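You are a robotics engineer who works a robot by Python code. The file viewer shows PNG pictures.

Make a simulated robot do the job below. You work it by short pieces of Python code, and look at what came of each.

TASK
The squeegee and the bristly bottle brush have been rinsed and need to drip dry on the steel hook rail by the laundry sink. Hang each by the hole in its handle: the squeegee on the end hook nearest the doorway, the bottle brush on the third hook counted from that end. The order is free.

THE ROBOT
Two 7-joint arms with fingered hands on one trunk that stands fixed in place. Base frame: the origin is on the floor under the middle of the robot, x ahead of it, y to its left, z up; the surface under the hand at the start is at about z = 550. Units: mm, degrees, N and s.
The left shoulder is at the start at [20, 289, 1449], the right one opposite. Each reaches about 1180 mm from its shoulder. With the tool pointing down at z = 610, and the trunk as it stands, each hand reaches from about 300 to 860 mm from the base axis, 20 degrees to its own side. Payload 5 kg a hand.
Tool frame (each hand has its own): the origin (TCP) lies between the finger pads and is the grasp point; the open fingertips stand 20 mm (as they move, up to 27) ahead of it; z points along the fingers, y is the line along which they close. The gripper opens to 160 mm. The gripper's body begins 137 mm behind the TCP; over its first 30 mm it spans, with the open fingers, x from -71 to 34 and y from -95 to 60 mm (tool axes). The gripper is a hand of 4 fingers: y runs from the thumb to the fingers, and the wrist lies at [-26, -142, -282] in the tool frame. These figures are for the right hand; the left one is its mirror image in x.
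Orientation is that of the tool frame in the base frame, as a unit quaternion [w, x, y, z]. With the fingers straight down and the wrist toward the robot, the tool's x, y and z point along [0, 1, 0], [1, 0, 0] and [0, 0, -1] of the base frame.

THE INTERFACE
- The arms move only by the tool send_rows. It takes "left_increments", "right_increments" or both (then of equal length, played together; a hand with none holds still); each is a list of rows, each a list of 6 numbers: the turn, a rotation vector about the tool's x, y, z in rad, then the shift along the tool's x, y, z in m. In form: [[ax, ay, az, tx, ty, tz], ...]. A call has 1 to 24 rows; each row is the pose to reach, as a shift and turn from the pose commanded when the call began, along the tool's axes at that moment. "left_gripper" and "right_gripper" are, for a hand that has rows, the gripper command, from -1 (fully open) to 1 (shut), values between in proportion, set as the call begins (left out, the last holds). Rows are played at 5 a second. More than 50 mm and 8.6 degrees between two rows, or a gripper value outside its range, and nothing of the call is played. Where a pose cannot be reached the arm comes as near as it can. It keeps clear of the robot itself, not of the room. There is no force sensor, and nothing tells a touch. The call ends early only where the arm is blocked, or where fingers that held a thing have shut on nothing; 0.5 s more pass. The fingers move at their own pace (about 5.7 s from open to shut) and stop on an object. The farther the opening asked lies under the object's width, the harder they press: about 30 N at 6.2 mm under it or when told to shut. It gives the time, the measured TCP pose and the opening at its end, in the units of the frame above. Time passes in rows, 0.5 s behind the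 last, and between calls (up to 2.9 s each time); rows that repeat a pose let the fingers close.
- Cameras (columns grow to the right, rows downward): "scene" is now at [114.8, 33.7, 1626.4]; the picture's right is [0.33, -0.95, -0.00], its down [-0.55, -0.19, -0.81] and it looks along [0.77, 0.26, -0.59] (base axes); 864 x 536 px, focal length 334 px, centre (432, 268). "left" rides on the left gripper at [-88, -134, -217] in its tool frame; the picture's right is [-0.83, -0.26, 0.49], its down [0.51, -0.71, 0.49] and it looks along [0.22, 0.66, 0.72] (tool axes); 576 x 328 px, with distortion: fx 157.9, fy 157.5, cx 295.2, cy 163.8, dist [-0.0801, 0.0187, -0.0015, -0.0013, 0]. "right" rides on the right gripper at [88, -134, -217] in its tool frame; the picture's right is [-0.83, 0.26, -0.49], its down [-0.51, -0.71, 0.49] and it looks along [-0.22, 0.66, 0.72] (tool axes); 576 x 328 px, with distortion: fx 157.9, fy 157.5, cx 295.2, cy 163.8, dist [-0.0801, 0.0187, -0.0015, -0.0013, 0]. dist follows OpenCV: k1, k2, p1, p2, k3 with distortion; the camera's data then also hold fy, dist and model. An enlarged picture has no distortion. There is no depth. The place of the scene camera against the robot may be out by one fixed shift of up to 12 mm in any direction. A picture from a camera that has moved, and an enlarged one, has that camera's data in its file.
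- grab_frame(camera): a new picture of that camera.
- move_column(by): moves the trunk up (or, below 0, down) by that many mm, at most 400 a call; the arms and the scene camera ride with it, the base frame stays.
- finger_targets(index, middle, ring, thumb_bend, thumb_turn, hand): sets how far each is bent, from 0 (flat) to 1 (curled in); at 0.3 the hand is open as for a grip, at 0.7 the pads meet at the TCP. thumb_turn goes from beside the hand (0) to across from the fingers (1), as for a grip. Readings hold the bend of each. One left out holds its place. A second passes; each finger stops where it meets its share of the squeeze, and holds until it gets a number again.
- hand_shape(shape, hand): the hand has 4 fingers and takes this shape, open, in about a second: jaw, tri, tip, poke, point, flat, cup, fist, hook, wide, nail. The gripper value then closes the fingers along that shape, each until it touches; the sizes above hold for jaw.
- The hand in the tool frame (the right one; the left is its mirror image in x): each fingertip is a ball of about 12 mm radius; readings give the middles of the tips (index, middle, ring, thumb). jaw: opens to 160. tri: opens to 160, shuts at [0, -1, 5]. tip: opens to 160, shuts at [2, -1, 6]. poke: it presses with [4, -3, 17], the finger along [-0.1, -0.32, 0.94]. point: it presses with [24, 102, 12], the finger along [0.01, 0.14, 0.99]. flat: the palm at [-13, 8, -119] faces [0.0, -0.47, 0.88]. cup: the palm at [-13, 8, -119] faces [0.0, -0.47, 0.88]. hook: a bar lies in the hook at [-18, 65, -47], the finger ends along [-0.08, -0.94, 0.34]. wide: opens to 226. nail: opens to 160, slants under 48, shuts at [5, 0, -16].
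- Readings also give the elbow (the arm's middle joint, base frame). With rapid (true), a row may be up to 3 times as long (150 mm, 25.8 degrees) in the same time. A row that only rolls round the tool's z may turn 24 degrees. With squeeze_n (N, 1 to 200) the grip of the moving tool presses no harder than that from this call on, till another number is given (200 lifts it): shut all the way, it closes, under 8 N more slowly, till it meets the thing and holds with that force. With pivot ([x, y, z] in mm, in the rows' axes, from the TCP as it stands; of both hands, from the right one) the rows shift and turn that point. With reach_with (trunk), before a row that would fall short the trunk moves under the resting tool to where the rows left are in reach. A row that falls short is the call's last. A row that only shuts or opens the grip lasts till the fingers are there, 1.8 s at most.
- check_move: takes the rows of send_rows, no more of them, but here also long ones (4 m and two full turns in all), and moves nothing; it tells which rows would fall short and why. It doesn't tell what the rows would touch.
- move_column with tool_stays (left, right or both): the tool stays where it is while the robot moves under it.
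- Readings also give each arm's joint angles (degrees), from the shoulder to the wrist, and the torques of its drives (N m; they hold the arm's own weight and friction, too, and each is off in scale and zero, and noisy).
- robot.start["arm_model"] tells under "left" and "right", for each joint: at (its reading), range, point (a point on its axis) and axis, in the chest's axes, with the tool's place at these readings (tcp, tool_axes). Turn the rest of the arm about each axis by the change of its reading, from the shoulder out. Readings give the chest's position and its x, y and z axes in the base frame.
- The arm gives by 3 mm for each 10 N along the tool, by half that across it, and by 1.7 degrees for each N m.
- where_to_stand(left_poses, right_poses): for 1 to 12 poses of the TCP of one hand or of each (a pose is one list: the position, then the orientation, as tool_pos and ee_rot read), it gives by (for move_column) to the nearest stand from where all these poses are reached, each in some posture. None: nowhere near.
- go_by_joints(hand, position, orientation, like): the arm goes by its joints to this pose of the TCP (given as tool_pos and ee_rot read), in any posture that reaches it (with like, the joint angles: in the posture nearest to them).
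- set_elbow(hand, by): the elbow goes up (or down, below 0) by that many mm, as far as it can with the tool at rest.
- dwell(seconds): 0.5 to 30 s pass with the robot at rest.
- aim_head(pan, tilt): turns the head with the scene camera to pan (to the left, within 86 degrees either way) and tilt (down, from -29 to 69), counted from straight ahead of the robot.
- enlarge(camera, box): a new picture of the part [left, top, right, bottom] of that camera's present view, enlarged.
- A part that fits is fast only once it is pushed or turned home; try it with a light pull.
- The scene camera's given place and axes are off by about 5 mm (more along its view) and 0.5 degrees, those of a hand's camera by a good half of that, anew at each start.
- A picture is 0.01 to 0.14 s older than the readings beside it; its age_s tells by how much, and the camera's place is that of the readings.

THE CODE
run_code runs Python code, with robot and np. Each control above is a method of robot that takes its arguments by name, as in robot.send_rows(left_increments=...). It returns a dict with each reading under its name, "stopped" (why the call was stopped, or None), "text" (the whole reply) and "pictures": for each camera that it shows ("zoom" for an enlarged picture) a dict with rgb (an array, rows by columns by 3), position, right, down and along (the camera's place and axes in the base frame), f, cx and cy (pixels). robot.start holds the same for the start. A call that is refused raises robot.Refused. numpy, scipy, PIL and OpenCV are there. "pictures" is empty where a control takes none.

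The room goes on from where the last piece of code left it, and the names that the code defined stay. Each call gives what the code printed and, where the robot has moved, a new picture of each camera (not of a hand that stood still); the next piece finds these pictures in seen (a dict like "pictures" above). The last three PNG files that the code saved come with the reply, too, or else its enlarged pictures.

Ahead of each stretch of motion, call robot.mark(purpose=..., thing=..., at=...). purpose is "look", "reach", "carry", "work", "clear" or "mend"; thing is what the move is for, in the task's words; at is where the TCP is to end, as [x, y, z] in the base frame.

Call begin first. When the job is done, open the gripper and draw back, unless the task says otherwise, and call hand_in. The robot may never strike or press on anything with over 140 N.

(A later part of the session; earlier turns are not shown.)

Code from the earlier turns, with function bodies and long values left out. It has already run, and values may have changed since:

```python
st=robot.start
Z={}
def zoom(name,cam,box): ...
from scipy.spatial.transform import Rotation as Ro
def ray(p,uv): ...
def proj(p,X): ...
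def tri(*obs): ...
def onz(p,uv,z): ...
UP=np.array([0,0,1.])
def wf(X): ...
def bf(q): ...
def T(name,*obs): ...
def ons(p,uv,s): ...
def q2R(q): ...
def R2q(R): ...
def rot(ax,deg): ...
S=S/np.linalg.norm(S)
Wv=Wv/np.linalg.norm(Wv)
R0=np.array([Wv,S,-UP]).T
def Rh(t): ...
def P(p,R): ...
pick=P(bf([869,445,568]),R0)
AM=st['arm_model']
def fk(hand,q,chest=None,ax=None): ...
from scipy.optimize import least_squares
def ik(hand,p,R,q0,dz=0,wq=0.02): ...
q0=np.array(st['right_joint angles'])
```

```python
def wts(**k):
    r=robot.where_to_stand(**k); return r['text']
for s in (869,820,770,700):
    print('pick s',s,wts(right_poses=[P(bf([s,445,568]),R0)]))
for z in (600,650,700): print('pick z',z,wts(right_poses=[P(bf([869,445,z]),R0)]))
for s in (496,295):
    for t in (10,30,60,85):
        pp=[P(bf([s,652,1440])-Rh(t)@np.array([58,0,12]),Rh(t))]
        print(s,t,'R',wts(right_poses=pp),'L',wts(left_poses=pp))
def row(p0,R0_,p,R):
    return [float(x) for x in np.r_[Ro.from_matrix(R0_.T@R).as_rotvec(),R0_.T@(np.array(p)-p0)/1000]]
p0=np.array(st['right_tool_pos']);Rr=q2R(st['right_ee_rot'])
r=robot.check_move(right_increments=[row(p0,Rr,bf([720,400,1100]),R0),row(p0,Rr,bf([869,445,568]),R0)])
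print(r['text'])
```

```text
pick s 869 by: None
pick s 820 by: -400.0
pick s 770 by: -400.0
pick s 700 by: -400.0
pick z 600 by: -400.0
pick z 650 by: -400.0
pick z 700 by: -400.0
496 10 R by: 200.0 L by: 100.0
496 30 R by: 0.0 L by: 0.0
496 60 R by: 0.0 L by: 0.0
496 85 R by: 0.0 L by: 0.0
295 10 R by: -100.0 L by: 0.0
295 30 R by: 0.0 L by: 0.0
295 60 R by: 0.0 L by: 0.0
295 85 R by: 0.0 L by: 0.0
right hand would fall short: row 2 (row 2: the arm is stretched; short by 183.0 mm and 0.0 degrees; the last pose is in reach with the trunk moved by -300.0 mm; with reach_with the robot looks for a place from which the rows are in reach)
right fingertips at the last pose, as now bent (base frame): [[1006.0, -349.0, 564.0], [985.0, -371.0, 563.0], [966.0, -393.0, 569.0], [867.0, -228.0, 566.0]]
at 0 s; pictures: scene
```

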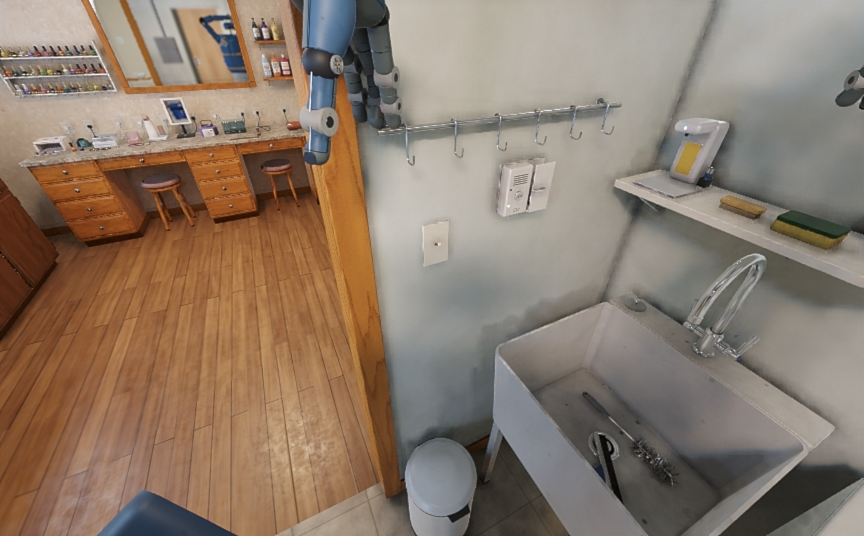

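```python
def hangpose(s,t,a,u,yaw=0,w=652,z=1440):
    Ro_=rot(UP,yaw)@Rh(t)           # handle frame: x to the hole end, z down through the hole
    Rt=Ro_@rot([0,0,1],-a)
    return bf([s,w,z])-Ro_@np.array([u,0,12]),Rt
for s,a,u in ((496,0,55),(496,20,48),(295,0,60),(295,20,60),(295,32,62)):
    ps=[(bf([720,380,1150]),R0@rot([0,0,1],-a))]+[hangpose(s,t,a,u) for t in (15,30,45,60,75,88)]
    r=robot.check_move(right_increments=[row(p0,Rr,*x) for x in ps])
    print(s,a,r['text'].split('\n')[0])
rng=np.random.default_rng(0)
def allik(hand,p,R,dz,n=25):
    rg=np.array(AM[hand]['range']);out=[]
    for i in range(n):
        q,e,pts=ik(hand,p,R,rng.uniform(rg[:,0],rg[:,1]),dz,0.002)
        if e<1: out.append((q,pts))
    return sorted(out,key=lambda x:x[1][3][2])
for s,a,u in ((496,20,48),(295,32,62)):
  for dz in (0,-100):
    q=np.array([88.9,-15.6,-30.7,39.8,-5.3,-31.9,50])
    for t in (15,30,45,60,75,88):
        q,e,pts=ik('right',*hangpose(s,t,a,u),q,dz); print(dz,s,t,q,round(e,1),'elbow',pts[3],'wrist',pts[5])
```

```text
496 0 right hand would fall short: row 7 (row 7: joint 5, 7 at its end (1 is at the shoulder); short by 14.0 mm and 15.0 degrees; another posture of the arm reaches the last pose; with reach_with the robot looks for a place from which the rows are in reach)
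496 20 right hand would fall short: row 6, 7 (row 6: joint 5, 7 at its end (1 is at the shoulder); short by 8.0 mm and 9.0 degrees; another posture of the arm reaches the last pose; with reach_with the robot looks for a place from which the rows are in reach)
295 0 right hand would fall short: row 2, 3, 5, 6, 7 (row 2: the arm would meet the other arm; short by 52.0 mm and 1.0 degrees; another posture of the arm reaches the last pose; with reach_with the robot looks for a place from which the rows are in reach)
295 20 right hand would fall short: row 6, 7 (row 6: joint 5, 7 at its end (1 is at the shoulder); short by 6.0 mm and 6.0 degrees; another posture of the arm reaches the last pose; with reach_with the robot looks for a place from which the rows are in reach)
295 32 right hand would fall short: row 6, 7 (row 6: joint 5, 7 at its end (1 is at the shoulder); short by 9.0 mm and 8.0 degrees; another posture of the arm reaches the last pose; with reach_with the robot looks for a place from which the rows are in reach)
0 496 15 [154.6 -23.   19.9  78.5 -27.4 -37.3  78.2] 0.0 elbow [ 225.1 -103.3 1803.6] wrist [ 586.2   66.6 1692.5]
0 496 30 [159.1 -23.   19.3  94.  -51.3 -15.6 112.1] 0.0 elbow [ 197.1 -103.6 1818.5] wrist [ 544.9   24.8 1633.8]
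0 496 45 [ 146.7   -2.3   37.4  104.7 -124.8  -38.9  172. ] 0.0 elbow [ 289.4 -250.  1807.3] wrist [ 515.7   -4.9 1561.9]
0 496 60 [ 121.5   15.5   59.   110.1 -153.3  -66.5  172. ] 0.0 elbow [ 404.8 -379.6 1664. ] wrist [ 500.6  -20.3 1481.7]
0 496 75 [ 109.7   17.4   68.4  109.2 -164.   -75.3  172. ] 40.9 elbow [ 436.6 -391.7 1584.7] wrist [ 498.7   -4.8 1450.4]
0 496 88 [ 106.7   15.8   72.8  106.7 -164.   -78.4  172. ] 101.2 elbow [ 445.1 -379.  1566.1] wrist [ 502.1   16.8 1458.2]
-100 496 15 [157.2 -23.   16.9  68.5 -16.8 -47.4  66.4] 0.0 elbow [ 209.6 -104.8 1712.9] wrist [ 586.2   66.6 1692.5]
-100 496 30 [164.2 -23.   16.5  86.7 -18.6 -22.7  79.1] 0.0 elbow [ 164.3 -105.1 1733.1] wrist [ 544.9   24.8 1633.8]
-100 496 45 [ 158.9   -8.1   30.7   99.6 -104.3  -24.7  159.6] 0.1 elbow [ 207.7 -208.5 1749.7] wrist [ 515.7   -4.9 1561.9]
-100 496 60 [ 136.3   12.8   54.3  107.5 -140.9  -56.7  172. ] 0.0 elbow [ 341.3 -360.7 1655.8] wrist [ 500.6  -20.3 1481.7]
-100 496 75 [ 114.8   19.6   70.5  109.6 -164.   -72.7  172. ] 9.4 elbow [ 418.6 -408.1 1520.7] wrist [ 499.5  -17.  1410.6]
-100 496 88 [ 111.4   17.8   75.3  107.2 -164.   -76.7  172. ] 69.4 elbow [ 430.6 -393.5 1500.6] wrist [ 500.3    6.4 1418. ]
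0 295 15 [165.7 -23.   40.9  90.3 -43.7 -37.6  93.9] 0.0 elbow [ 146.4  -93.2 1833.5] wrist [ 429.7  168.6 1682.5]
0 295 30 [168.9 -23.   41.6 104.5 -81.8 -25.3 141.1] 0.0 elbow [ 124.   -92.9 1840. ] wrist [ 391.1  129.4 1614.6]
0 295 45 [ 148.    -9.1   54.6  113.6 -125.6  -57.   172. ] 0.0 elbow [ 270.2 -190.4 1809.7] wrist [ 366.3  104.1 1534.7]
0 295 60 [ 121.7   -0.9   64.9  117.  -153.1  -85.5  172. ] 0.0 elbow [ 409.2 -250.5 1671.9] wrist [ 356.8   94.4 1448.4]
0 295 75 [ 111.9   -3.    67.4  113.7 -164.   -96.3  172. ] 39.1 elbow [ 439.  -233.5 1603.7] wrist [ 353.6  121.  1407.1]
0 295 88 [ 110.4   -7.5   68.6  108.5 -164.  -101.4  172. ] 98.0 elbow [ 437.3 -198.2 1591.1] wrist [ 351.5  160.3 1402.3]
-100 295 15 [170.  -22.5  38.1  81.4 -28.8 -45.1  77.4] 0.0 elbow [ 118.5  -97.8 1743.8] wrist [ 429.7  168.6 1682.6]
-100 295 30 [170.  -15.6  44.8  97.8 -65.9 -32.4 118.3] 0.0 elbow [ 119.2 -145.4 1763.3] wrist [ 391.2  129.4 1614.6]
-100 295 45 [ 164.4  -11.4   49.5  109.3 -110.8  -40.   165.4] 0.0 elbow [ 159.2 -174.4 1760.9] wrist [ 366.3  104.1 1534.7]
-100 295 60 [ 136.8    0.    65.2  115.4 -141.   -75.1  172. ] 0.0 elbow [ 338.1 -257.7 1665.8] wrist [ 356.8   94.4 1448.4]
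-100 295 75 [ 118.     1.    70.6  115.2 -164.   -92.5  172. ] 8.1 elbow [ 422.2 -264.  1549.5] wrist [ 360.7  104.8 1371.1]
-100 295 88 [ 116.1   -3.5   72.4  110.5 -164.   -98.4  172. ] 67.2 elbow [ 424.9 -228.5 1536.1] wrist [ 356.6  144.1 1368.6]
at 0 s; pictures: scene
```

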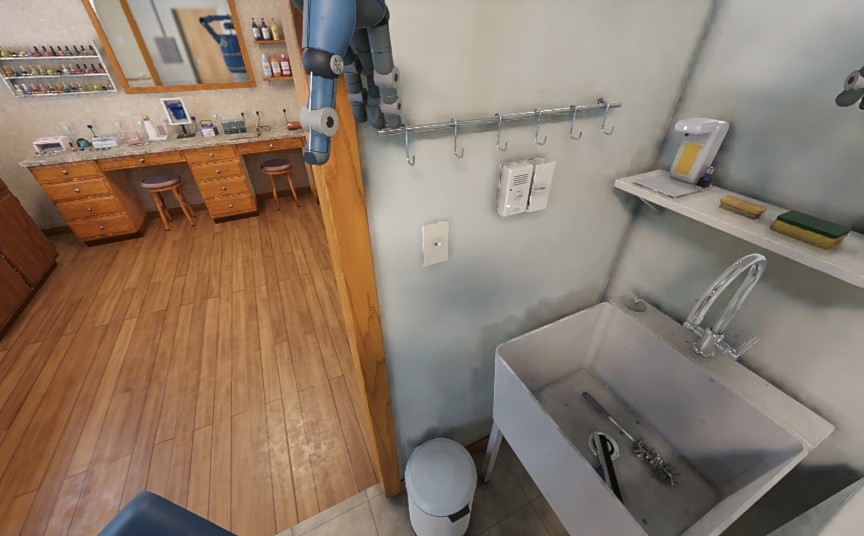

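```python
def show(name,p,R,dz):
    print(name,dz)
    last=None
    for q,pts in allik('right',p,R,dz,30):
        if q[5]>0 and q[0]>-20 and q[1]<90:
            if last is None or abs(pts[3][2]-last)>25:
                print('   ',q.round(0),'elbow',pts[3].round(0),wf(pts[3]).round(0)); last=pts[3][2]
show('pick brush',bf([869,450,568]),R0@rot([0,0,1],-15),-400)
Rsq=rot(UP,53.7)@R0
show('pick sq',bf([655,330,568]),Rsq@rot([0,0,1],-30),-300)
for s,a,u in ((496,15,50),(295,30,62)):
    for t in (15,50,88):
        show(f'hang {s} {t}',*hangpose(s,t,a,u),0)
```

```text
pick brush -400
    [  58.   15.  134.   52.   15.   73. -124.] elbow [ 408. -380.  840.] [557.  15. 840.]
    [  69.   21.  107.   52.   35.   67. -112.] elbow [ 426. -415.  902.] [595.   2. 902.]
    [  76.   22.   90.   52.   46.   63. -106.] elbow [ 437. -421.  943.] [607.   6. 943.]
    [ 86.  19.  64.  52.  64.  53. -99.] elbow [ 452. -407. 1007.] [ 607.   27. 1007.]
    [  92.  -23.  -49.   52. -131.   24. -162.] elbow [ 444. -138. 1038.] [ 413.  213. 1038.]
    [ 96.  11.  35.  52.  87.  41. -95.] elbow [ 464. -358. 1066.] [ 582.   71. 1066.]
    [ 101.   -4.   -2.   52.  133.   24. -106.] elbow [ 466. -255. 1097.] [ 511.  145. 1097.]
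pick sq -300
    [  28.  -22. -147.   90.    2.   88.  113.] elbow [ 244. -139.  790.] [271.  72. 790.]
    [  64.   47.   89.   90.   63.   33. -167.] elbow [ 318. -592. 1002.] [ 641. -199. 1002.]
    [  93.   37.   42.   90.   52.   11. -129.] elbow [ 395. -538. 1144.] [ 658. -107. 1144.]
    [ 98.  32.  33.  90.  22.   6. -93.] elbow [ 412. -509. 1172.] [ 650.  -74. 1172.]
    [103.  22.  19.  90. -51.  10.  -8.] elbow [ 437. -447. 1212.] [ 625.  -12. 1212.]
hang 496 15 0
    [ 91.  -1. 123.  77.  35. 112. -93.] elbow [ 468. -254. 1477.] [ 512.  147. 1477.]
    [105.   5. 102.  77.  59. 100. -81.] elbow [ 452. -295. 1575.] [ 529.  106. 1575.]
    [113.   6.  91.  77.  68.  93. -78.] elbow [ 435. -301. 1622.] [ 521.   91. 1622.]
    [118.   6.  84.  77.  75.  88. -76.] elbow [ 420. -300. 1656.] [ 509.   81. 1656.]
    [123.   5.  75.  77.  82.  82. -75.] elbow [ 400. -292. 1689.] [ 491.   73. 1689.]
    [129.   3.  68.  77.  89.  76. -74.] elbow [ 379. -280. 1720.] [ 467.   66. 1720.]
    [135.  -1.  57.  77.  99.  68. -75.] elbow [ 348. -255. 1755.] [ 427.   62. 1755.]
    [146. -11.  38.  77. 122.  53. -81.] elbow [ 285. -186. 1798.] [ 333.   67. 1798.]
hang 496 50 0
    [ 55.  -4. 144. 106.  -6.  96. -95.] elbow [ 400. -234. 1216.] [ 449.  114. 1216.]
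    [ 66.   8. 130. 106.   8.  95. -78.] elbow [ 438. -322. 1287.] [ 538.   78. 1287.]
    [ 74.  14. 120. 106.  16.  93. -67.] elbow [ 452. -364. 1348.] [ 578.   57. 1348.]
    [ 94.  20.  98. 106.  31.  84. -47.] elbow [ 452. -410. 1484.] [ 609.   25. 1484.]
    [115.  19.  74. 106.  42.  72. -30.] elbow [ 420. -400. 1624.] [ 579.    9. 1624.]
    [119.  17.  69. 106.  43.  69. -26.] elbow [ 409. -391. 1650.] [ 566.    9. 1650.]
    [128.  13.  59. 106.  47.  62. -18.] elbow [ 382. -362. 1706.] [ 527.   10. 1706.]
    [133.  10.  53. 106.  49.  57. -13.] elbow [ 362. -339. 1737.] [ 496.   13. 1737.]
hang 496 88 0
    [ 34.  -0. 140. 106. -34.  51. -60.] elbow [ 296. -264. 1096.] [ 396.   19. 1096.]
    [ 51.  13. 120. 106. -31.  64. -37.] elbow [ 374. -364. 1183.] [ 522.    3. 1183.]
    [ 71.  20.  97. 106. -23.  74. -16.] elbow [ 431. -410. 1312.] [ 594.   10. 1312.]
    [ 75.  20.  93. 106. -22.  75. -13.] elbow [ 438. -412. 1338.] [ 601.   14. 1338.]
    [ 91.  19.  75. 106. -14.  80.   3.] elbow [ 456. -400. 1444.] [ 606.   34. 1444.]
    [119.   0.  40. 106.   7.  83.  40.] elbow [ 424. -266. 1647.] [ 489.  107. 1647.]
    [133. -23.  20. 106.  21.  76.  68.] elbow [ 341. -103. 1704.] [ 315.  166. 1704.]
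hang 295 15 0
    [ 94.  -8. 117.  90.  43. 115. -85.] elbow [ 458. -197. 1499.] [ 464.  181. 1499.]
    [100.  -6. 111.  90.  51. 110. -80.] elbow [ 455. -214. 1538.] [ 474.  167. 1538.]
    [108.  -3. 102.  90.  61. 103. -75.] elbow [ 442. -231. 1595.] [ 477.  145. 1595.]
    [119.  -2.  91.  90.  73.  92. -70.] elbow [ 412. -240. 1665.] [ 462.  118. 1665.]
    [138.  -5.  71.  90.  92.  72. -68.] elbow [ 327. -218. 1770.] [ 386.   74. 1770.]
    [150. -11.  58.  90. 107.  57. -70.] elbow [ 252. -176. 1818.] [ 303.   51. 1818.]
hang 295 50 0
    [ 89.   5.  99. 115.  18. 100. -52.] elbow [ 470. -292. 1448.] [ 540.  122. 1448.]
    [102.   6.  89. 115.  27.  94. -40.] elbow [ 461. -298. 1540.] [ 537.  111. 1540.]
    [142.  -8.  57. 115.  48.  65.  -3.] elbow [ 305. -200. 1786.] [ 358.   71. 1786.]
    [154. -17.  49. 115.  51.  53.   9.] elbow [ 225. -136. 1819.] [ 256.   61. 1819.]
hang 295 88 0
    [ 34.  -4. 119. 107. -57.  60. -56.] elbow [ 281. -225. 1090.] [ 358.   37. 1090.]
    [ 76.   4.  82. 107. -32.  94. -23.] elbow [ 455. -283. 1334.] [ 523.  117. 1334.]
    [ 81.   3.  77. 107. -28.  96. -18.] elbow [ 463. -277. 1371.] [ 524.  127. 1371.]
    [ 85.   2.  73. 107. -24.  99. -13.] elbow [ 467. -268. 1404.] [ 521.  137. 1404.]
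    [ 99.  -4.  62. 107. -11. 103.   2.] elbow [ 463. -228. 1500.] [ 490.  162. 1500.]
    [111. -12.  52. 107.   4. 104.  18.] elbow [ 433. -170. 1584.] [ 427.  182. 1584.]
    [123. -23.  42. 107.  19. 101.  35.] elbow [ 372.  -93. 1649.] [ 330.  195. 1649.]
at 0 s; pictures: none, as the robot has not moved
```

```python
for uv in [(540,250),(530,235),(560,160),(445,308)]: print(uv,wf(onz('l0_big',uv,851)))
Rdn=np.array([[0,1,0],[1,0,0],[0,0,-1.]]).T
lc=np.array([-88,-134,-217.]); rc=np.array([88,-134,-217.])
Rl0=q2R(st['left_ee_rot']);pl0=np.array(st['left_tool_pos'])
def camof(hand,p,R):
    c=dict(Z[hand+'0']); Ra=q2R(st[hand+'_ee_rot']); pa=np.array(st[hand+'_tool_pos'])
    D=R@Ra.T
    c['position']=p+D@(c['position']-pa)
    for k in('right','down','along'): c[k]=D@c[k]
    return c
ql0=np.array(st['left_joint angles'])
for az,pit in ((-20,30),(-25,45),(-30,60),(-25,75)):
    RL=rot(UP,az)@rot([0,1,0],-pit)@Rdn
    pL=bf([-210,530,1425])-RL@lc
    c=camof('left',pL,RL)
    print(az,pit,'tcp',pL,wf(pL),'h1',proj(c,bf([295,652,1440])),'h3',proj(c,bf([496,652,1440])),'low',proj(c,bf([496,665,1100])))
    print('   ',robot.check_move(left_increments=[row(pl0,Rl0,pL,RL)])['text'])
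    q=ql0
    for f in np.linspace(0,1,8)[1:]:
        q,e,pts=ik('left',pl0+f*(pL-pl0),Ro.from_rotvec(f*Ro.from_matrix(RL@Rl0.T).as_rotvec()).as_matrix()@Rl0,q)
    print('   ',q,e,pts[3])
Rg=R0@rot([0,0,1],-15)
pA=bf([700,380,1420])
qA,e,pts=ik('right',pA,Rg,np.array([110,30,70,85,70,80,-80.]));print(qA,e,pts[3],wf(pts[3]))
for f in np.linspace(0,1,9):
    a,b,pts=fk('right',q0+f*(qA-q0)); print(round(f,2),wf(a),'fing',wf(a+b@[0,110,0]),'elbow',wf(pts[3]))
```

```text
(540, 250) [ 678.5 -131.6  851. ]
(530, 235) [ 715.  -126.7  851. ]
(560, 160) [ 930.7 -190.2  851. ]
(445, 308) [503.1  -7.2 851. ]
-20 30 tcp [ 463.2  531.  1304.1] [ -42.3  703.3 1304.1] h1 [324.5  78.1] h3 [335.7  72.1] low [368.8 144. ]
    left hand would fall short: row 1 (row 1: joint 7 at its end (1 is at the shoulder); short by 55.0 mm and 6.0 degrees; another posture of the arm reaches the last pose; with reach_with the robot looks for a place from which the rows are in reach)
left fingertips at the last pose, as now bent (base frame): [[535.0, 494.0, 1347.0], [546.0, 521.0, 1347.0], [554.0, 549.0, 1353.0], [388.0, 559.0, 1257.0]]
    [  33.8  134.   120.4  132.4   51.4  -18.6 -130.7] 0.03509928305684937 [-125.2  631.5 1699.8]
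-25 45 tcp [ 484.2  499.9 1366.3] [  -5.5  695.9 1366.3] h1 [334.1 125.7] h3 [344.4 120.7] low [380.3 188.6]
    left hand would fall short: row 1 (row 1: joint 7 at its end (1 is at the shoulder); short by 53.0 mm and 11.0 degrees; another posture of the arm reaches the last pose; with reach_with the robot looks for a place from which the rows are in reach)
left fingertips at the last pose, as now bent (base frame): [[540.0, 462.0, 1429.0], [554.0, 489.0, 1429.0], [563.0, 516.0, 1434.0], [425.0, 528.0, 1300.0]]
    [  50.5  127.7  112.6  132.    48.1  -22.7 -132. ] 0.029181233124301563 [-161.6  662.7 1617.6]
-30 60 tcp [ 486.8  473.8 1432.5] [  14.7  679.2 1432.5] h1 [343.7 169.9] h3 [354.  165.5] low [394.7 239.2]
    left hand would fall short: row 1 (row 1: joint 7 at its end (1 is at the shoulder); short by 49.0 mm and 15.0 degrees; another posture of the arm reaches the last pose; with reach_with the robot looks for a place from which the rows are in reach)
left fingertips at the last pose, as now bent (base frame): [[523.0, 440.0, 1511.0], [539.0, 465.0, 1511.0], [550.0, 493.0, 1515.0], [448.0, 497.0, 1352.0]]
    [  69.1  123.1  101.6  131.3   45.5  -28.4 -131.9] 0.023811770808908624 [-178.1  682.2 1533.1]
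-25 75 tcp [ 480.6  501.6 1498.3] [  -9.2  694.6 1498.3] h1 [381.4 201.9] h3 [393.3 197.4] low [455.8 296.2]
    every row is in reach
left fingertips at the last pose, as now bent (base frame): [[500.0, 480.0, 1587.0], [514.0, 507.0, 1588.0], [521.0, 535.0, 1590.0], [460.0, 511.0, 1410.0]]
    [  94.2  124.4   85.3  132.1   50.4  -27.2 -139.5] 0.003986673602282934 [-202.2  677.6 1430.6]
[122.   30.9  76.   87.9  80.2  90.  -97.2] 0.0023656316113624116 [ 365.9 -489.8 1655.1] [ 604.3  -92.5 1655.1]
0.0 [ 785.9  245.6 1552.7] fing [ 864.3  322.8 1553.3] elbow [ 385.1 -139.5 1862.8]
0.12 [ 761.3  388.7 1554.6] fing [ 822.1  476.  1582.4] elbow [ 420.4 -124.4 1844.4]
0.25 [ 741.   492.7 1579.1] fing [ 794.2  573.  1632.1] elbow [ 453.6 -111.5 1823. ]
0.38 [ 740.   553.2 1606.1] fing [ 796.3  617.3 1675.5] elbow [ 484.5 -101.1 1799.1]
0.5 [ 757.6  572.9 1613.8] fing [ 824.1  619.6 1688. ] elbow [ 513.1  -93.4 1773. ]
0.62 [ 779.   558.9 1589.1] fing [ 858.7  591.9 1657.3] elbow [ 539.5  -88.6 1745.2]
0.75 [ 783.4  518.6 1535.1] fing [ 876.1  544.3 1588.4] elbow [ 563.5  -86.8 1716.1]
0.88 [ 756.7  457.7 1470.3] fing [ 859.6  482.4 1500.5] elbow [ 585.1  -88.1 1685.9]
1.0 [ 700.  380. 1420.] fing [ 806.2  408.5 1420. ] elbow [ 604.3  -92.5 1655.1]
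at 0 s; pictures: scene
```

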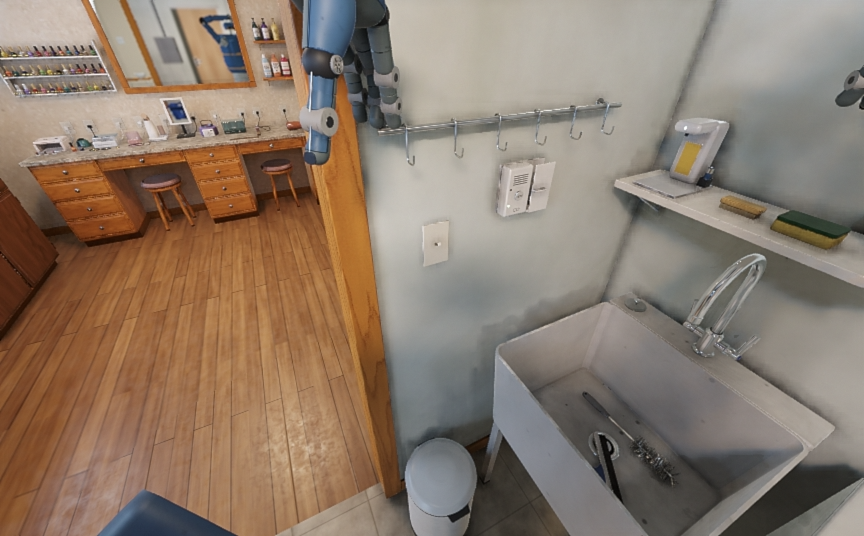

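```python
for uv in [(352,250),(328,327),(380,327)]: print(uv,wf(onz('left0',uv,0)))
for uv in [(380,483),(388,497),(405,490),(280,533)]: print(uv,wf(onz('scene0',uv,0)))
zoom('mirror','scene',[90,0,250,95]);
for cam in ([-150,540,1480],[-150,600,1480],[-220,560,1450]):
  for az,pit in ((0,45),(0,65),(-10,45),(-10,65),(-20,50),(-20,65)):
    RL=rot(UP,az)@rot([0,1,0],-pit)@Rdn
    pL=bf(cam)-RL@lc
    c=camof('left',pL,RL)
    q=ql0
    for f in np.linspace(0,1,6)[1:]:
        q,e,pts=ik('left',pl0+f*(pL-pl0),Ro.from_rotvec(f*Ro.from_matrix(RL@Rl0.T).as_rotvec()).as_matrix()@Rl0,q)
    print(cam,az,pit,'tcp',wf(pL).round(0),'h1',proj(c,bf([295,652,1440])).round(0),'h3',proj(c,bf([496,652,1440])).round(0),robot.check_move(left_increments=[row(pl0,Rl0,pL,RL)])['text'][:60].split('\n')[0],q.round(0),wf(pts[3]).round(0))
```

```text
(352, 250) [110.4 778.1   0. ]
(328, 327) [-556.2  772.9    0. ]
(380, 327) [-324.9  418.5    0. ]
(380, 483) [133.8 775.1   0. ]
(388, 497) [146.5 708.5   0. ]
(405, 490) [221.7 700.7   0. ]
(280, 533) [-280.8  781.9    0. ]
mirror {'position': array([ 114.8,   33.7, 1626.4]), 'right': array([ 0.3, -0.9, -0. ]), 'down': array([-0.6, -0.2, -0.8]), 'along': array([ 0.8,  0.3, -0.6]), 'f': 1801.2, 'cx': 1846.8, 'cy': 1447.2, 'age_s': 0.033, 'rgb': (536, 864, 3)}
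[-150, 540, 1480] 0 45 tcp [ -35.  777. 1421.] h1 [419. 100.] h3 [434.  85.] every row is in reach [ 164.  129.   60.  137.   65.   62. -167.] [-485.  443. 1198.]
[-150, 540, 1480] 0 65 tcp [ -31.  780. 1510.] h1 [459. 151.] h3 [475. 136.] every row is in reach [ 164.  133.   60.  139.   60.   43. -167.] [-476.  424. 1172.]
[-150, 540, 1480] -10 45 tcp [   5.  753. 1421.] h1 [385. 119.] h3 [396. 107.] every row is in reach [ 157.  124.   60.  135.   76.   53. -172.] [-511.  445. 1234.]
[-150, 540, 1480] -10 65 tcp [   9.  756. 1510.] h1 [420. 170.] h3 [432. 158.] every row is in reach [ 154.  127.   61.  136.   73.   32. -172.] [-515.  423. 1219.]
[-150, 540, 1480] -20 50 tcp [  43.  725. 1443.] h1 [363. 148.] h3 [373. 137.] left hand would fall short: row 1 (row 1: joint 7 at its end [  87.  116.  102.  135.   90.    9. -172.] [-596.  405. 1464.]
[-150, 540, 1480] -20 65 tcp [  44.  725. 1510.] h1 [388. 186.] h3 [399. 175.] every row is in reach [  95.  117.   95.  133.   56.   -5. -141.] [-600.  398. 1438.]
[-150, 600, 1480] 0 45 tcp [ -35.  837. 1421.] h1 [452.  82.] h3 [460.  71.] every row is in reach [ 164.  125.   56.  128.   66.   56. -170.] [-488.  463. 1220.]
[-150, 600, 1480] 0 65 tcp [ -31.  840. 1510.] h1 [499. 133.] h3 [507. 122.] every row is in reach [ 164.  129.   56.  130.   62.   37. -171.] [-482.  446. 1197.]
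[-150, 600, 1480] -10 45 tcp [   5.  813. 1421.] h1 [410. 105.] h3 [415.  96.] every row is in reach [ 118.  113.   81.  126.   83.   28. -172.] [-574.  438. 1378.]
[-150, 600, 1480] -10 65 tcp [   9.  816. 1510.] h1 [449. 157.] h3 [453. 147.] every row is in reach [ 134.  117.   69.  127.   77.   15. -172.] [-561.  432. 1318.]
[-150, 600, 1480] -20 50 tcp [  43.  785. 1443.] h1 [385. 136.] h3 [389. 128.] left hand would fall short: row 1 (row 1: joint 7 at its end [  76.  112.  110.  128.   90.    4. -172.] [-580.  433. 1495.]
[-150, 600, 1480] -20 65 tcp [  44.  785. 1510.] h1 [412. 175.] h3 [416. 167.] every row is in reach [  90.  112.   97.  124.   44.  -10. -129.] [-584.  431. 1455.]
[-220, 560, 1450] 0 45 tcp [-105.  797. 1391.] h1 [428.  78.] h3 [440.  69.] every row is in reach [ 116.  128.   84.  132.   80.   30. -172.] [-608.  331. 1337.]
[-220, 560, 1450] 0 65 tcp [-101.  800. 1480.] h1 [467. 129.] h3 [480. 121.] every row is in reach [ 123.  131.   79.  133.   75.   13. -172.] [-598.  319. 1297.]
[-220, 560, 1450] -10 45 tcp [ -65.  773. 1391.] h1 [391. 100.] h3 [400.  94.] left hand would fall short: row 1 (row 1: joint 7 at its end [  61.  129.  110.  130.   51.  -10. -131.] [-601.  329. 1586.]
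[-220, 560, 1450] -10 65 tcp [ -61.  776. 1480.] h1 [426. 152.] h3 [436. 145.] every row is in reach [  93.  127.   92.  130.   52.  -10. -140.] [-624.  323. 1438.]
[-220, 560, 1450] -20 50 tcp [ -27.  745. 1413.] h1 [368. 131.] h3 [376. 126.] left hand would fall short: row 1 (row 1: joint 7 at its end [  61.  126.  110.  128.   41.  -19. -123.] [-599.  350. 1574.]
[-220, 560, 1450] -20 65 tcp [ -26.  745. 1480.] h1 [393. 169.] h3 [401. 164.] left hand would fall short: row 1 (row 1: joint 7 at its end [  81.  124.   98.  128.   49.  -22. -133.] [-617.  345. 1491.]
at 0 s; pictures: scene, mirror.png
```

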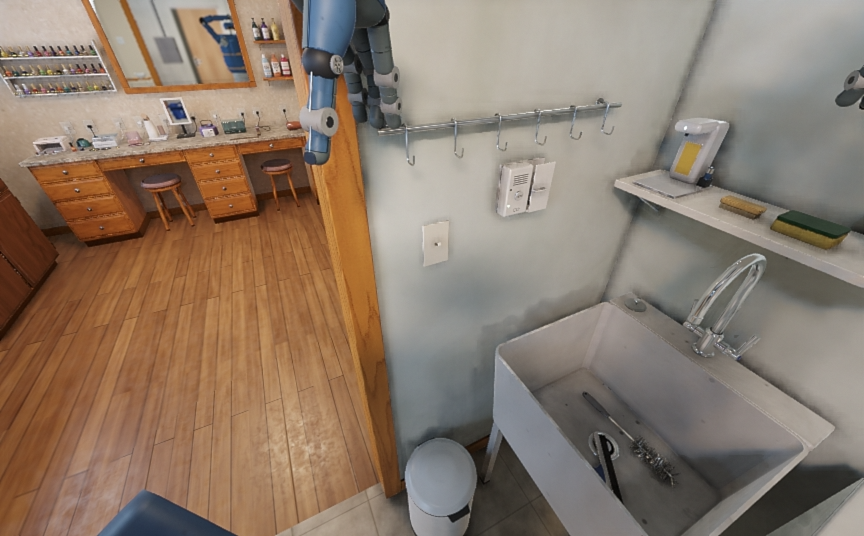

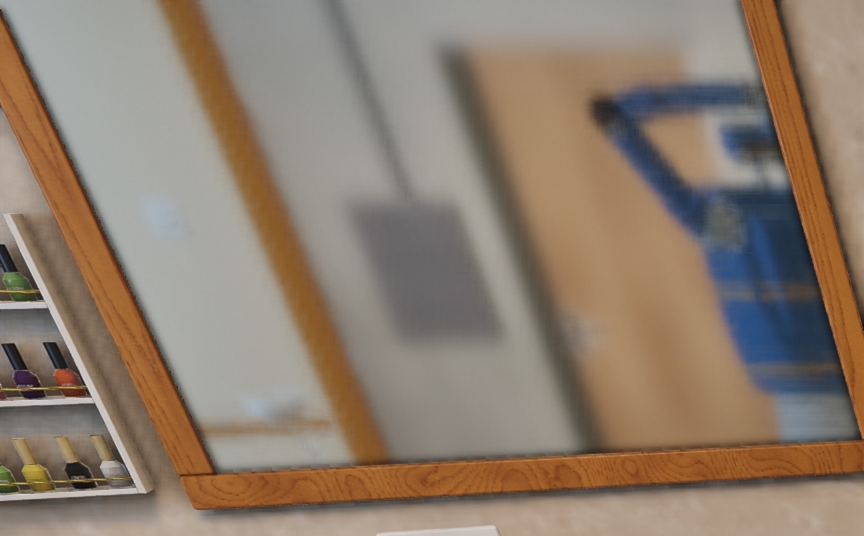

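```python
from scipy.spatial.transform import Slerp
from scipy.interpolate import BSpline
last=dict(st)
def upd(r):
    global last
    last.update({k:v for k,v in r.items() if k not in('pictures',)})
    if r.get('stopped'): print('STOPPED:',r['stopped'])
    return r
def pose(h): return np.array(last[h+'_tool_pos'],float),q2R(last[h+'_ee_rot'])
def rep(h='right'):
    p,R=pose(h)
    print('t',last['time_s'],h,'swz',wf(p),'width',last[h+'_gripper_width'],'J',last[h+'_joint angles'],'elbow',wf(last[h+'_elbow']),'chest z',last['chest position'][2])
    print('   tips',last[h+'_fingertips'],'bend',last[h+'_bend'])
def curve(ps,vmax=42,amax=7.5,nmin=3,ease=True):
    # smooth B-spline through the control poses ps (first = start), sampled with eased speed
    n=len(ps);k=min(2,n-1)
    kn=np.r_[[0]*k,np.linspace(0,1,n-k+1),[1]*k]
    Ra=ps[0][1]
    C=np.array([np.r_[p,Ro.from_matrix(R@Ra.T).as_rotvec()] for p,R in ps])
    sp=BSpline(kn,C,k); u=np.linspace(0,1,400); X=sp(u)
    d=np.maximum(np.linalg.norm(np.diff(X[:,:3],axis=0),axis=1)/vmax,np.degrees(np.linalg.norm(np.diff(X[:,3:],axis=0),axis=1))/amax)+1e-9
    L=np.r_[0,np.cumsum(d)]
    N=max(nmin,int(np.ceil(L[-1]+(2 if ease else 0))))
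    v=np.ones(N)
    if ease: v=np.minimum(1,np.minimum(np.arange(1,N+1),np.arange(N,0,-1))/3)
    f=np.cumsum(v)/v.sum()
    X=sp(np.interp(f*L[-1],L,u))
    return [(x[:3],Ro.from_rotvec(x[3:]).as_matrix()@Ra) for x in X]
def rows_of(h,path):
    p,R=pose(h); return [row(p,R,*x) for x in path]
def send(h,path,grip=None,**k):
    a={h+'_increments':rows_of(h,path)}
    if grip is not None: a[h+'_gripper']=float(grip)
    return upd(robot.send_rows(**a,**k))
def chk(h,path): return robot.check_move(**{h+'_increments':rows_of(h,path)})['text']
RL=rot(UP,-8)@rot([0,1,0],-58)@Rdn
pL=bf([-170,545,1465])-RL@lc
RLm=rot(UP,-2)@rot([0,1,0],-30)@Rdn
pathL=curve([pose('left'),(bf([-50,560,1500]),RLm),(pL,RL)])
print(len(pathL),chk('left',pathL))
for p,R in pathL:
    print(wf(p).round(0),[wf(p+R@np.array(c)).round(0) for c in ([-25,115,5],[62,115,0],[-39,90,-80],[-39,60,-140])])
```

```text
11 left hand would fall short: row 6, 7, 8 (row 6: joint 4 at its end (1 is at the shoulder); short by 20.0 mm and 4.0 degrees; another posture of the arm reaches the last pose; with reach_with the robot looks for a place from which the rows are in reach)
left fingertips at the last pose, as now bent (base frame): [[575.0, 542.0, 1540.0], [580.0, 571.0, 1541.0], [580.0, 601.0, 1545.0], [478.0, 567.0, 1385.0]]
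[ 168.  572. 1512.] [array([ 268.,  634., 1510.]), array([ 207.,  696., 1515.]), array([ 258.,  605., 1595.]), array([ 235.,  583., 1654.])]
[ 142.  572. 1510.] [array([ 242.,  634., 1516.]), array([ 181.,  696., 1521.]), array([ 228.,  601., 1598.]), array([ 202.,  577., 1655.])]
[ 103.  575. 1507.] [array([ 202.,  636., 1525.]), array([ 141.,  698., 1529.]), array([ 182.,  598., 1603.]), array([ 152.,  569., 1656.])]
[  65.  585. 1503.] [array([ 163.,  643., 1534.]), array([ 102.,  705., 1538.]), array([ 135.,  599., 1607.]), array([ 100.,  567., 1655.])]
[  32.  602. 1498.] [array([ 128.,  655., 1542.]), array([  68.,  718., 1546.]), array([  93.,  605., 1609.]), array([  54.,  570., 1650.])]
[   7.  624. 1492.] [array([  99.,  672., 1549.]), array([  40.,  736., 1552.]), array([  58.,  618., 1608.]), array([  14.,  581., 1643.])]
[ -10.  654. 1485.] [array([  76.,  695., 1554.]), array([  18.,  759., 1557.]), array([  29.,  637., 1604.]), array([ -18.,  598., 1632.])]
[ -19.  690. 1478.] [array([  61.,  723., 1558.]), array([   3.,  789., 1560.]), array([   8.,  663., 1599.]), array([ -42.,  623., 1618.])]
[ -21.  729. 1471.] [array([  52.,  754., 1559.]), array([  -4.,  821., 1561.]), array([  -5.,  693., 1591.]), array([ -57.,  653., 1604.])]
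[ -19.  755. 1466.] [array([  50.,  776., 1559.]), array([  -5.,  843., 1561.]), array([  -9.,  714., 1585.]), array([ -62.,  674., 1594.])]
[ -17.  768. 1464.] [array([  50.,  786., 1559.]), array([  -5.,  854., 1561.]), array([ -10.,  724., 1582.]), array([ -64.,  684., 1589.])]
at 0 s; pictures: scene
```

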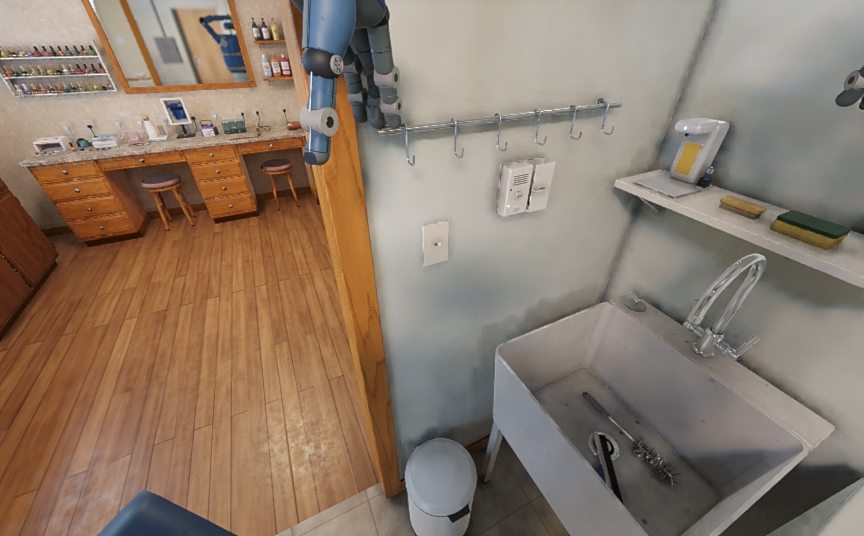

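```python
Rp=lambda az,pit: rot(UP,az)@rot([0,1,0],-pit)@Rdn
pathL=curve([pose('left'),(bf([110,530,1513]),Rp(-3,0)),(bf([-35,615,1500]),Rp(-3,8)),(pL,RL)])
print(len(pathL),chk('left',pathL))
for p,R in pathL:
    print(wf(p).round(0),[wf(p+R@np.array(c)).round(0) for c in ([-25,115,5],[62,115,0],[-39,90,-80],[-39,60,-140])])
```

```text
14 every row is in reach
left fingertips at the last pose, as now bent (base frame): [[575.0, 542.0, 1540.0], [580.0, 571.0, 1541.0], [580.0, 601.0, 1545.0], [478.0, 567.0, 1385.0]]
[ 170.  566. 1513.] [array([ 270.,  628., 1508.]), array([ 209.,  690., 1513.]), array([ 262.,  601., 1593.]), array([ 240.,  580., 1653.])]
[ 146.  556. 1512.] [array([ 247.,  617., 1508.]), array([ 187.,  680., 1513.]), array([ 238.,  589., 1593.]), array([ 216.,  569., 1653.])]
[ 107.  551. 1511.] [array([ 209.,  610., 1508.]), array([ 150.,  674., 1513.]), array([ 199.,  582., 1593.]), array([ 176.,  561., 1652.])]
[  69.  558. 1509.] [array([ 171.,  616., 1509.]), array([ 113.,  681., 1514.]), array([ 159.,  587., 1593.]), array([ 135.,  565., 1651.])]
[  33.  575. 1506.] [array([ 136.,  633., 1510.]), array([  78.,  697., 1515.]), array([ 122.,  601., 1593.]), array([  96.,  579., 1650.])]
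[   6.  602. 1501.] [array([ 108.,  659., 1515.]), array([  50.,  724., 1519.]), array([  89.,  623., 1595.]), array([  59.,  597., 1649.])]
[  -9.  630. 1495.] [array([  93.,  684., 1523.]), array([  35.,  749., 1527.]), array([  65.,  643., 1597.]), array([  30.,  614., 1647.])]
[ -16.  655. 1490.] [array([  83.,  706., 1530.]), array([  25.,  771., 1534.]), array([  48.,  659., 1599.]), array([   9.,  627., 1642.])]
[ -19.  679. 1484.] [array([  75.,  725., 1538.]), array([  18.,  791., 1541.]), array([  34.,  674., 1599.]), array([ -10.,  639., 1636.])]
[ -21.  702. 1479.] [array([  68.,  742., 1545.]), array([  12.,  808., 1548.]), array([  21.,  687., 1598.]), array([ -26.,  650., 1627.])]
[ -21.  724. 1474.] [array([  62.,  758., 1550.]), array([   6.,  825., 1553.]), array([  10.,  700., 1594.]), array([ -40.,  661., 1616.])]
[ -20.  746. 1469.] [array([  56.,  773., 1555.]), array([   0.,  840., 1558.]), array([  -1.,  712., 1589.]), array([ -53.,  673., 1604.])]
[ -18.  760. 1465.] [array([  52.,  782., 1558.]), array([  -4.,  849., 1560.]), array([  -7.,  720., 1585.]), array([ -61.,  680., 1594.])]
[ -17.  768. 1464.] [array([  50.,  786., 1559.]), array([  -5.,  854., 1561.]), array([ -10.,  724., 1582.]), array([ -64.,  684., 1589.])]
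at 0 s; pictures: scene
```

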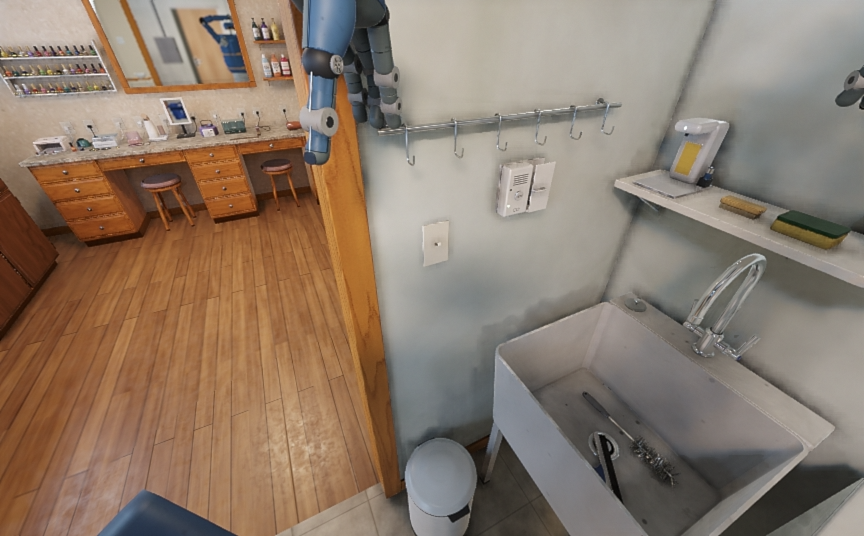

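```python
L=lambda x:[float(v) for v in x]
robot.mark(purpose='clear',thing='steel hook rail',at=L(pL))
send('left',pathL); rep('left')
Rg=R0@rot([0,0,1],-6)
pA=bf([690,370,1400])
qA,e,pts=ik('right',pA,Rg,np.array([110,30,70,85,70,80,-80.]));print(qA,e)
for f in np.linspace(0,1,7):
    a,b,pts=fk('right',q0+f*(qA-q0)); print(round(f,2),wf(a),'fing',wf(a+b@[20,110,0]),'cam',wf(a+b@rc),'thumb',wf(a+b@[0,-107,10]))
```

```text
t 4.3 left swz [ -20.7  767.7 1465.8] width 159.9 J [138.6, 126.3, 71.6, 135.4, 76.9, 30.0, -172.4] elbow [-559.8  385.9 1260.8] chest z 1449.2
   tips [[-11.5, 92.1, 5.4], [19.9, 91.4, 6.0], [47.0, 92.8, 0.2], [0.4, -92.8, 2.7]] bend [0.3, 0.3, 0.3, 0.3, 0.97]
[121.8  29.5  74.5  89.6  80.3  94.3 -86.7] 0.0015178054713042288
0.0 [ 785.9  245.6 1552.7] fing [ 850.2  337.  1553.3] cam [ 627.7  213.6 1768.9] thumb [ 709.8  170.5 1542.2]
0.17 [ 754.2  429.6 1559.9] fing [ 797.   524.8 1599.8] cam [ 595.4  293.3 1730.1] thumb [ 696.8  350.7 1514.7]
0.33 [ 739.9  539.2 1594. ] fing [ 782.5  615.7 1663.5] cam [ 568.7  363.2 1706. ] thumb [ 683.3  480.5 1524. ]
0.5 [ 759.4  573.2 1604.3] fing [ 817.9  626.3 1683.3] cam [ 556.3  419.7 1693.7] thumb [ 691.   540.1 1528.3]
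0.67 [ 782.6  546.1 1558.1] fing [ 862.8  582.8 1626.7] cam [ 558.9  455.6 1678.8] thumb [ 698.7  531.5 1492.5]
0.83 [ 764.1  474.5 1471.7] fing [ 863.5  504.8 1513. ] cam [ 562.3  464.9 1650.5] thumb [ 666.   466.6 1428.6]
1.0 [ 690.  370. 1400.] fing [ 797.3  401.4 1400. ] cam [ 547.5  443.5 1617. ] thumb [ 583.6  358.8 1390. ]
at 4 s; pictures: scene, left
```

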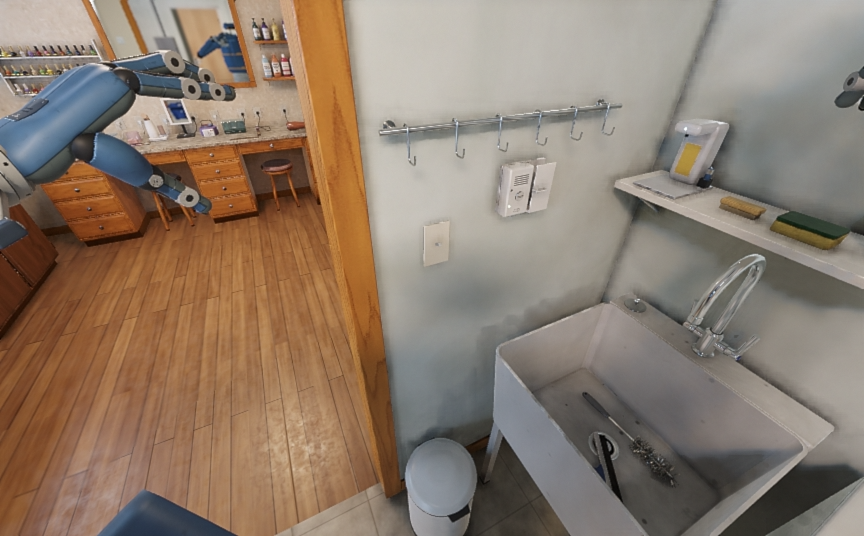

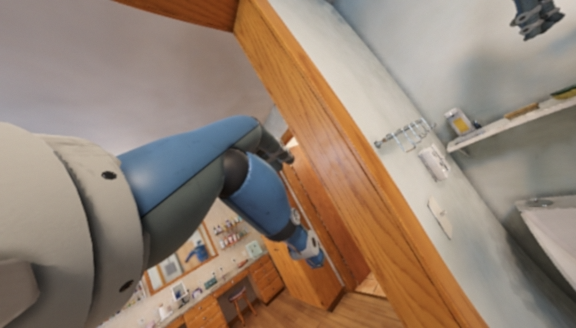

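```python
zoom('s1_railA','scene',[375,95,519,185]);
zoom('l1_rail','left',[368,112,464,166]);
robot.mark(purpose='reach',thing='bottle brush',at=L(bf([869,445,570])))
r=upd(robot.go_by_joints(hand='right',position=L(pA),orientation=L(R2q(Rg)),like=L(qA))); rep()
```

```text
s1_railA {'position': array([ 112.2,   35.8, 1626.9]), 'right': array([ 0.3, -0.9,  0. ]), 'down': array([-0.6, -0.2, -0.8]), 'along': array([ 0.8,  0.3, -0.6]), 'f': 1986.5, 'cx': 342.7, 'cy': 1030.3, 'age_s': 0.046, 'rgb': (536, 864, 3)}
l1_rail {'position': array([ 258.7,  510.2, 1467.5]), 'right': array([ 0.2, -0.9, -0.5]), 'down': array([ 0.1,  0.5, -0.9]), 'along': array([1. , 0.1, 0.2]), 'f': 830.2, 'cx': -389.9, 'cy': 303.3, 'age_s': 0.047, 'rgb': (326, 576, 3)}
t 10.2 right swz [ 690.2  369.4 1400.4] width 159.9 J [123.6, 29.9, 72.8, 90.8, 81.5, 93.4, -86.2] elbow [ 597.2  -88.7 1667.1] chest z 1448.8
   tips [[11.0, 92.5, 4.8], [-19.4, 91.4, 6.1], [-47.8, 92.5, 0.2], [0.4, -93.0, 3.7]] bend [0.3, 0.3, 0.3, 0.3, 0.97]
at 10 s; pictures: scene, right, s1_railA.png, l1_rail.png
```

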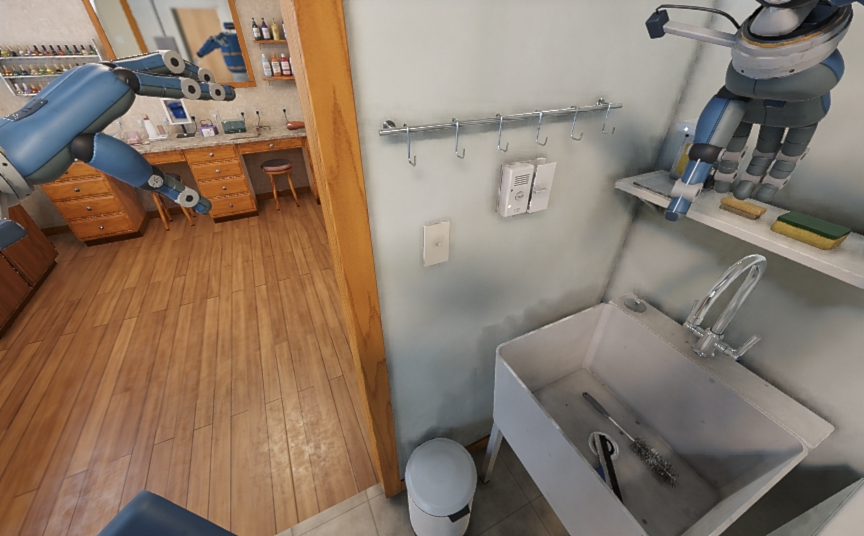

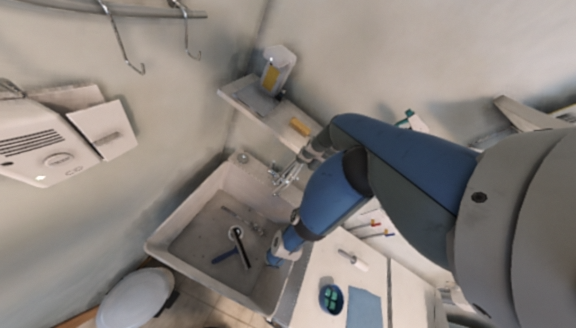

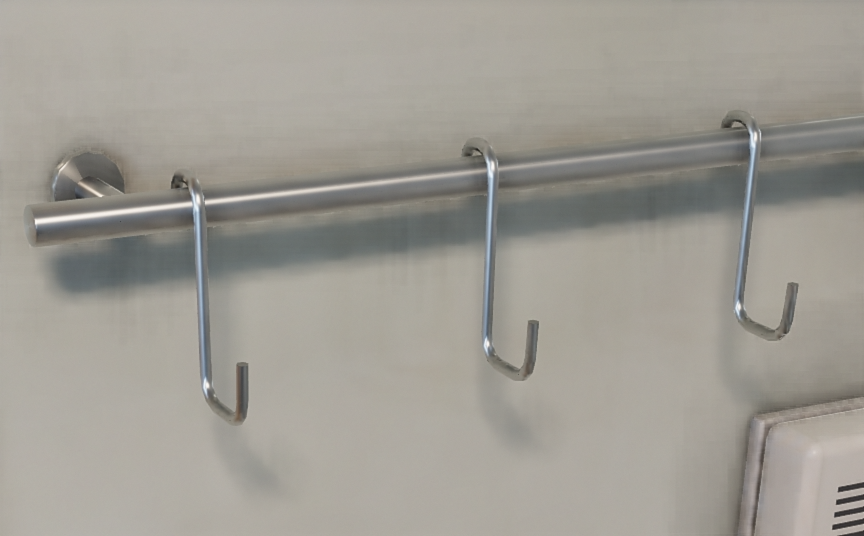

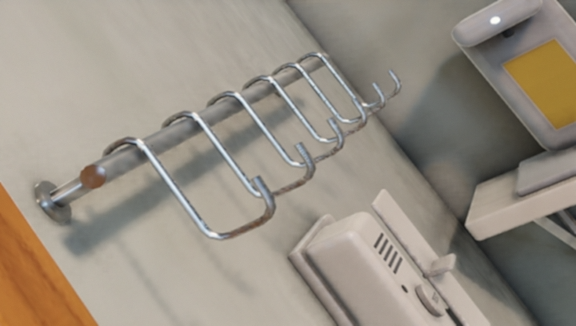

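```python
zoom('r1_sink','right',[195,198,285,274]);
zoom('s1_hand','scene',[630,0,864,230]);
r=upd(robot.hand_shape(shape='tri',hand='right')); rep()
r=upd(robot.move_column(by=-400)); rep(); rep('left')
```

```text
r1_sink {'position': array([ 702.4,  -69.8, 1616.5]), 'right': array([-0.3, -0.8,  0.5]), 'down': array([-0.9,  0. , -0.5]), 'along': array([ 0.4, -0.6, -0.7]), 'f': 616.5, 'cx': 516.1, 'cy': -134.7, 'age_s': 0.042, 'rgb': (326, 576, 3)}
s1_hand {'position': array([ 113.3,   36.4, 1627.1]), 'right': array([ 0.3, -0.9,  0. ]), 'down': array([-0.6, -0.2, -0.8]), 'along': array([ 0.8,  0.3, -0.6]), 'f': 777.3, 'cx': -142.7, 'cy': 624.6, 'age_s': 0.02, 'rgb': (536, 864, 3)}
t 11.1 right swz [ 690.1  369.6 1400.6] width 158.1 J [123.6, 29.9, 72.8, 90.7, 81.6, 93.5, -86.2] elbow [ 599.3  -90.5 1666. ] chest z 1448.8
   tips [[15.2, 91.4, 4.9], [-16.0, 92.3, 7.2], [-45.4, -11.1, -83.9], [0.4, -93.0, 3.7]] bend [0.31, 0.3, 0.94, 0.3, 0.97]
t 17.0 right swz [ 689.3  368.9 1001.2] width 158.1 J [123.5, 29.7, 72.8, 90.5, 81.5, 93.4, -86.3] elbow [ 596.5  -88.5 1263.8] chest z 1049.6
   tips [[15.2, 91.4, 4.9], [-16.0, 92.3, 7.2], [-45.2, -11.0, -87.2], [0.4, -93.0, 3.7]] bend [0.31, 0.3, 0.95, 0.3, 0.97]
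t 17.0 left swz [ -18.8  768.1 1066.8] width 159.9 J [138.5, 126.1, 71.5, 135.4, 76.7, 29.8, -172.2] elbow [-562.2  386.4  862.6] chest z 1049.6
   tips [[-11.5, 92.1, 5.4], [19.9, 91.4, 6.0], [47.0, 92.8, 0.2], [0.4, -92.8, 2.7]] bend [0.3, 0.3, 0.3, 0.3, 0.97]
at 17 s; pictures: scene, right, left, r1_sink.png, s1_hand.png
```

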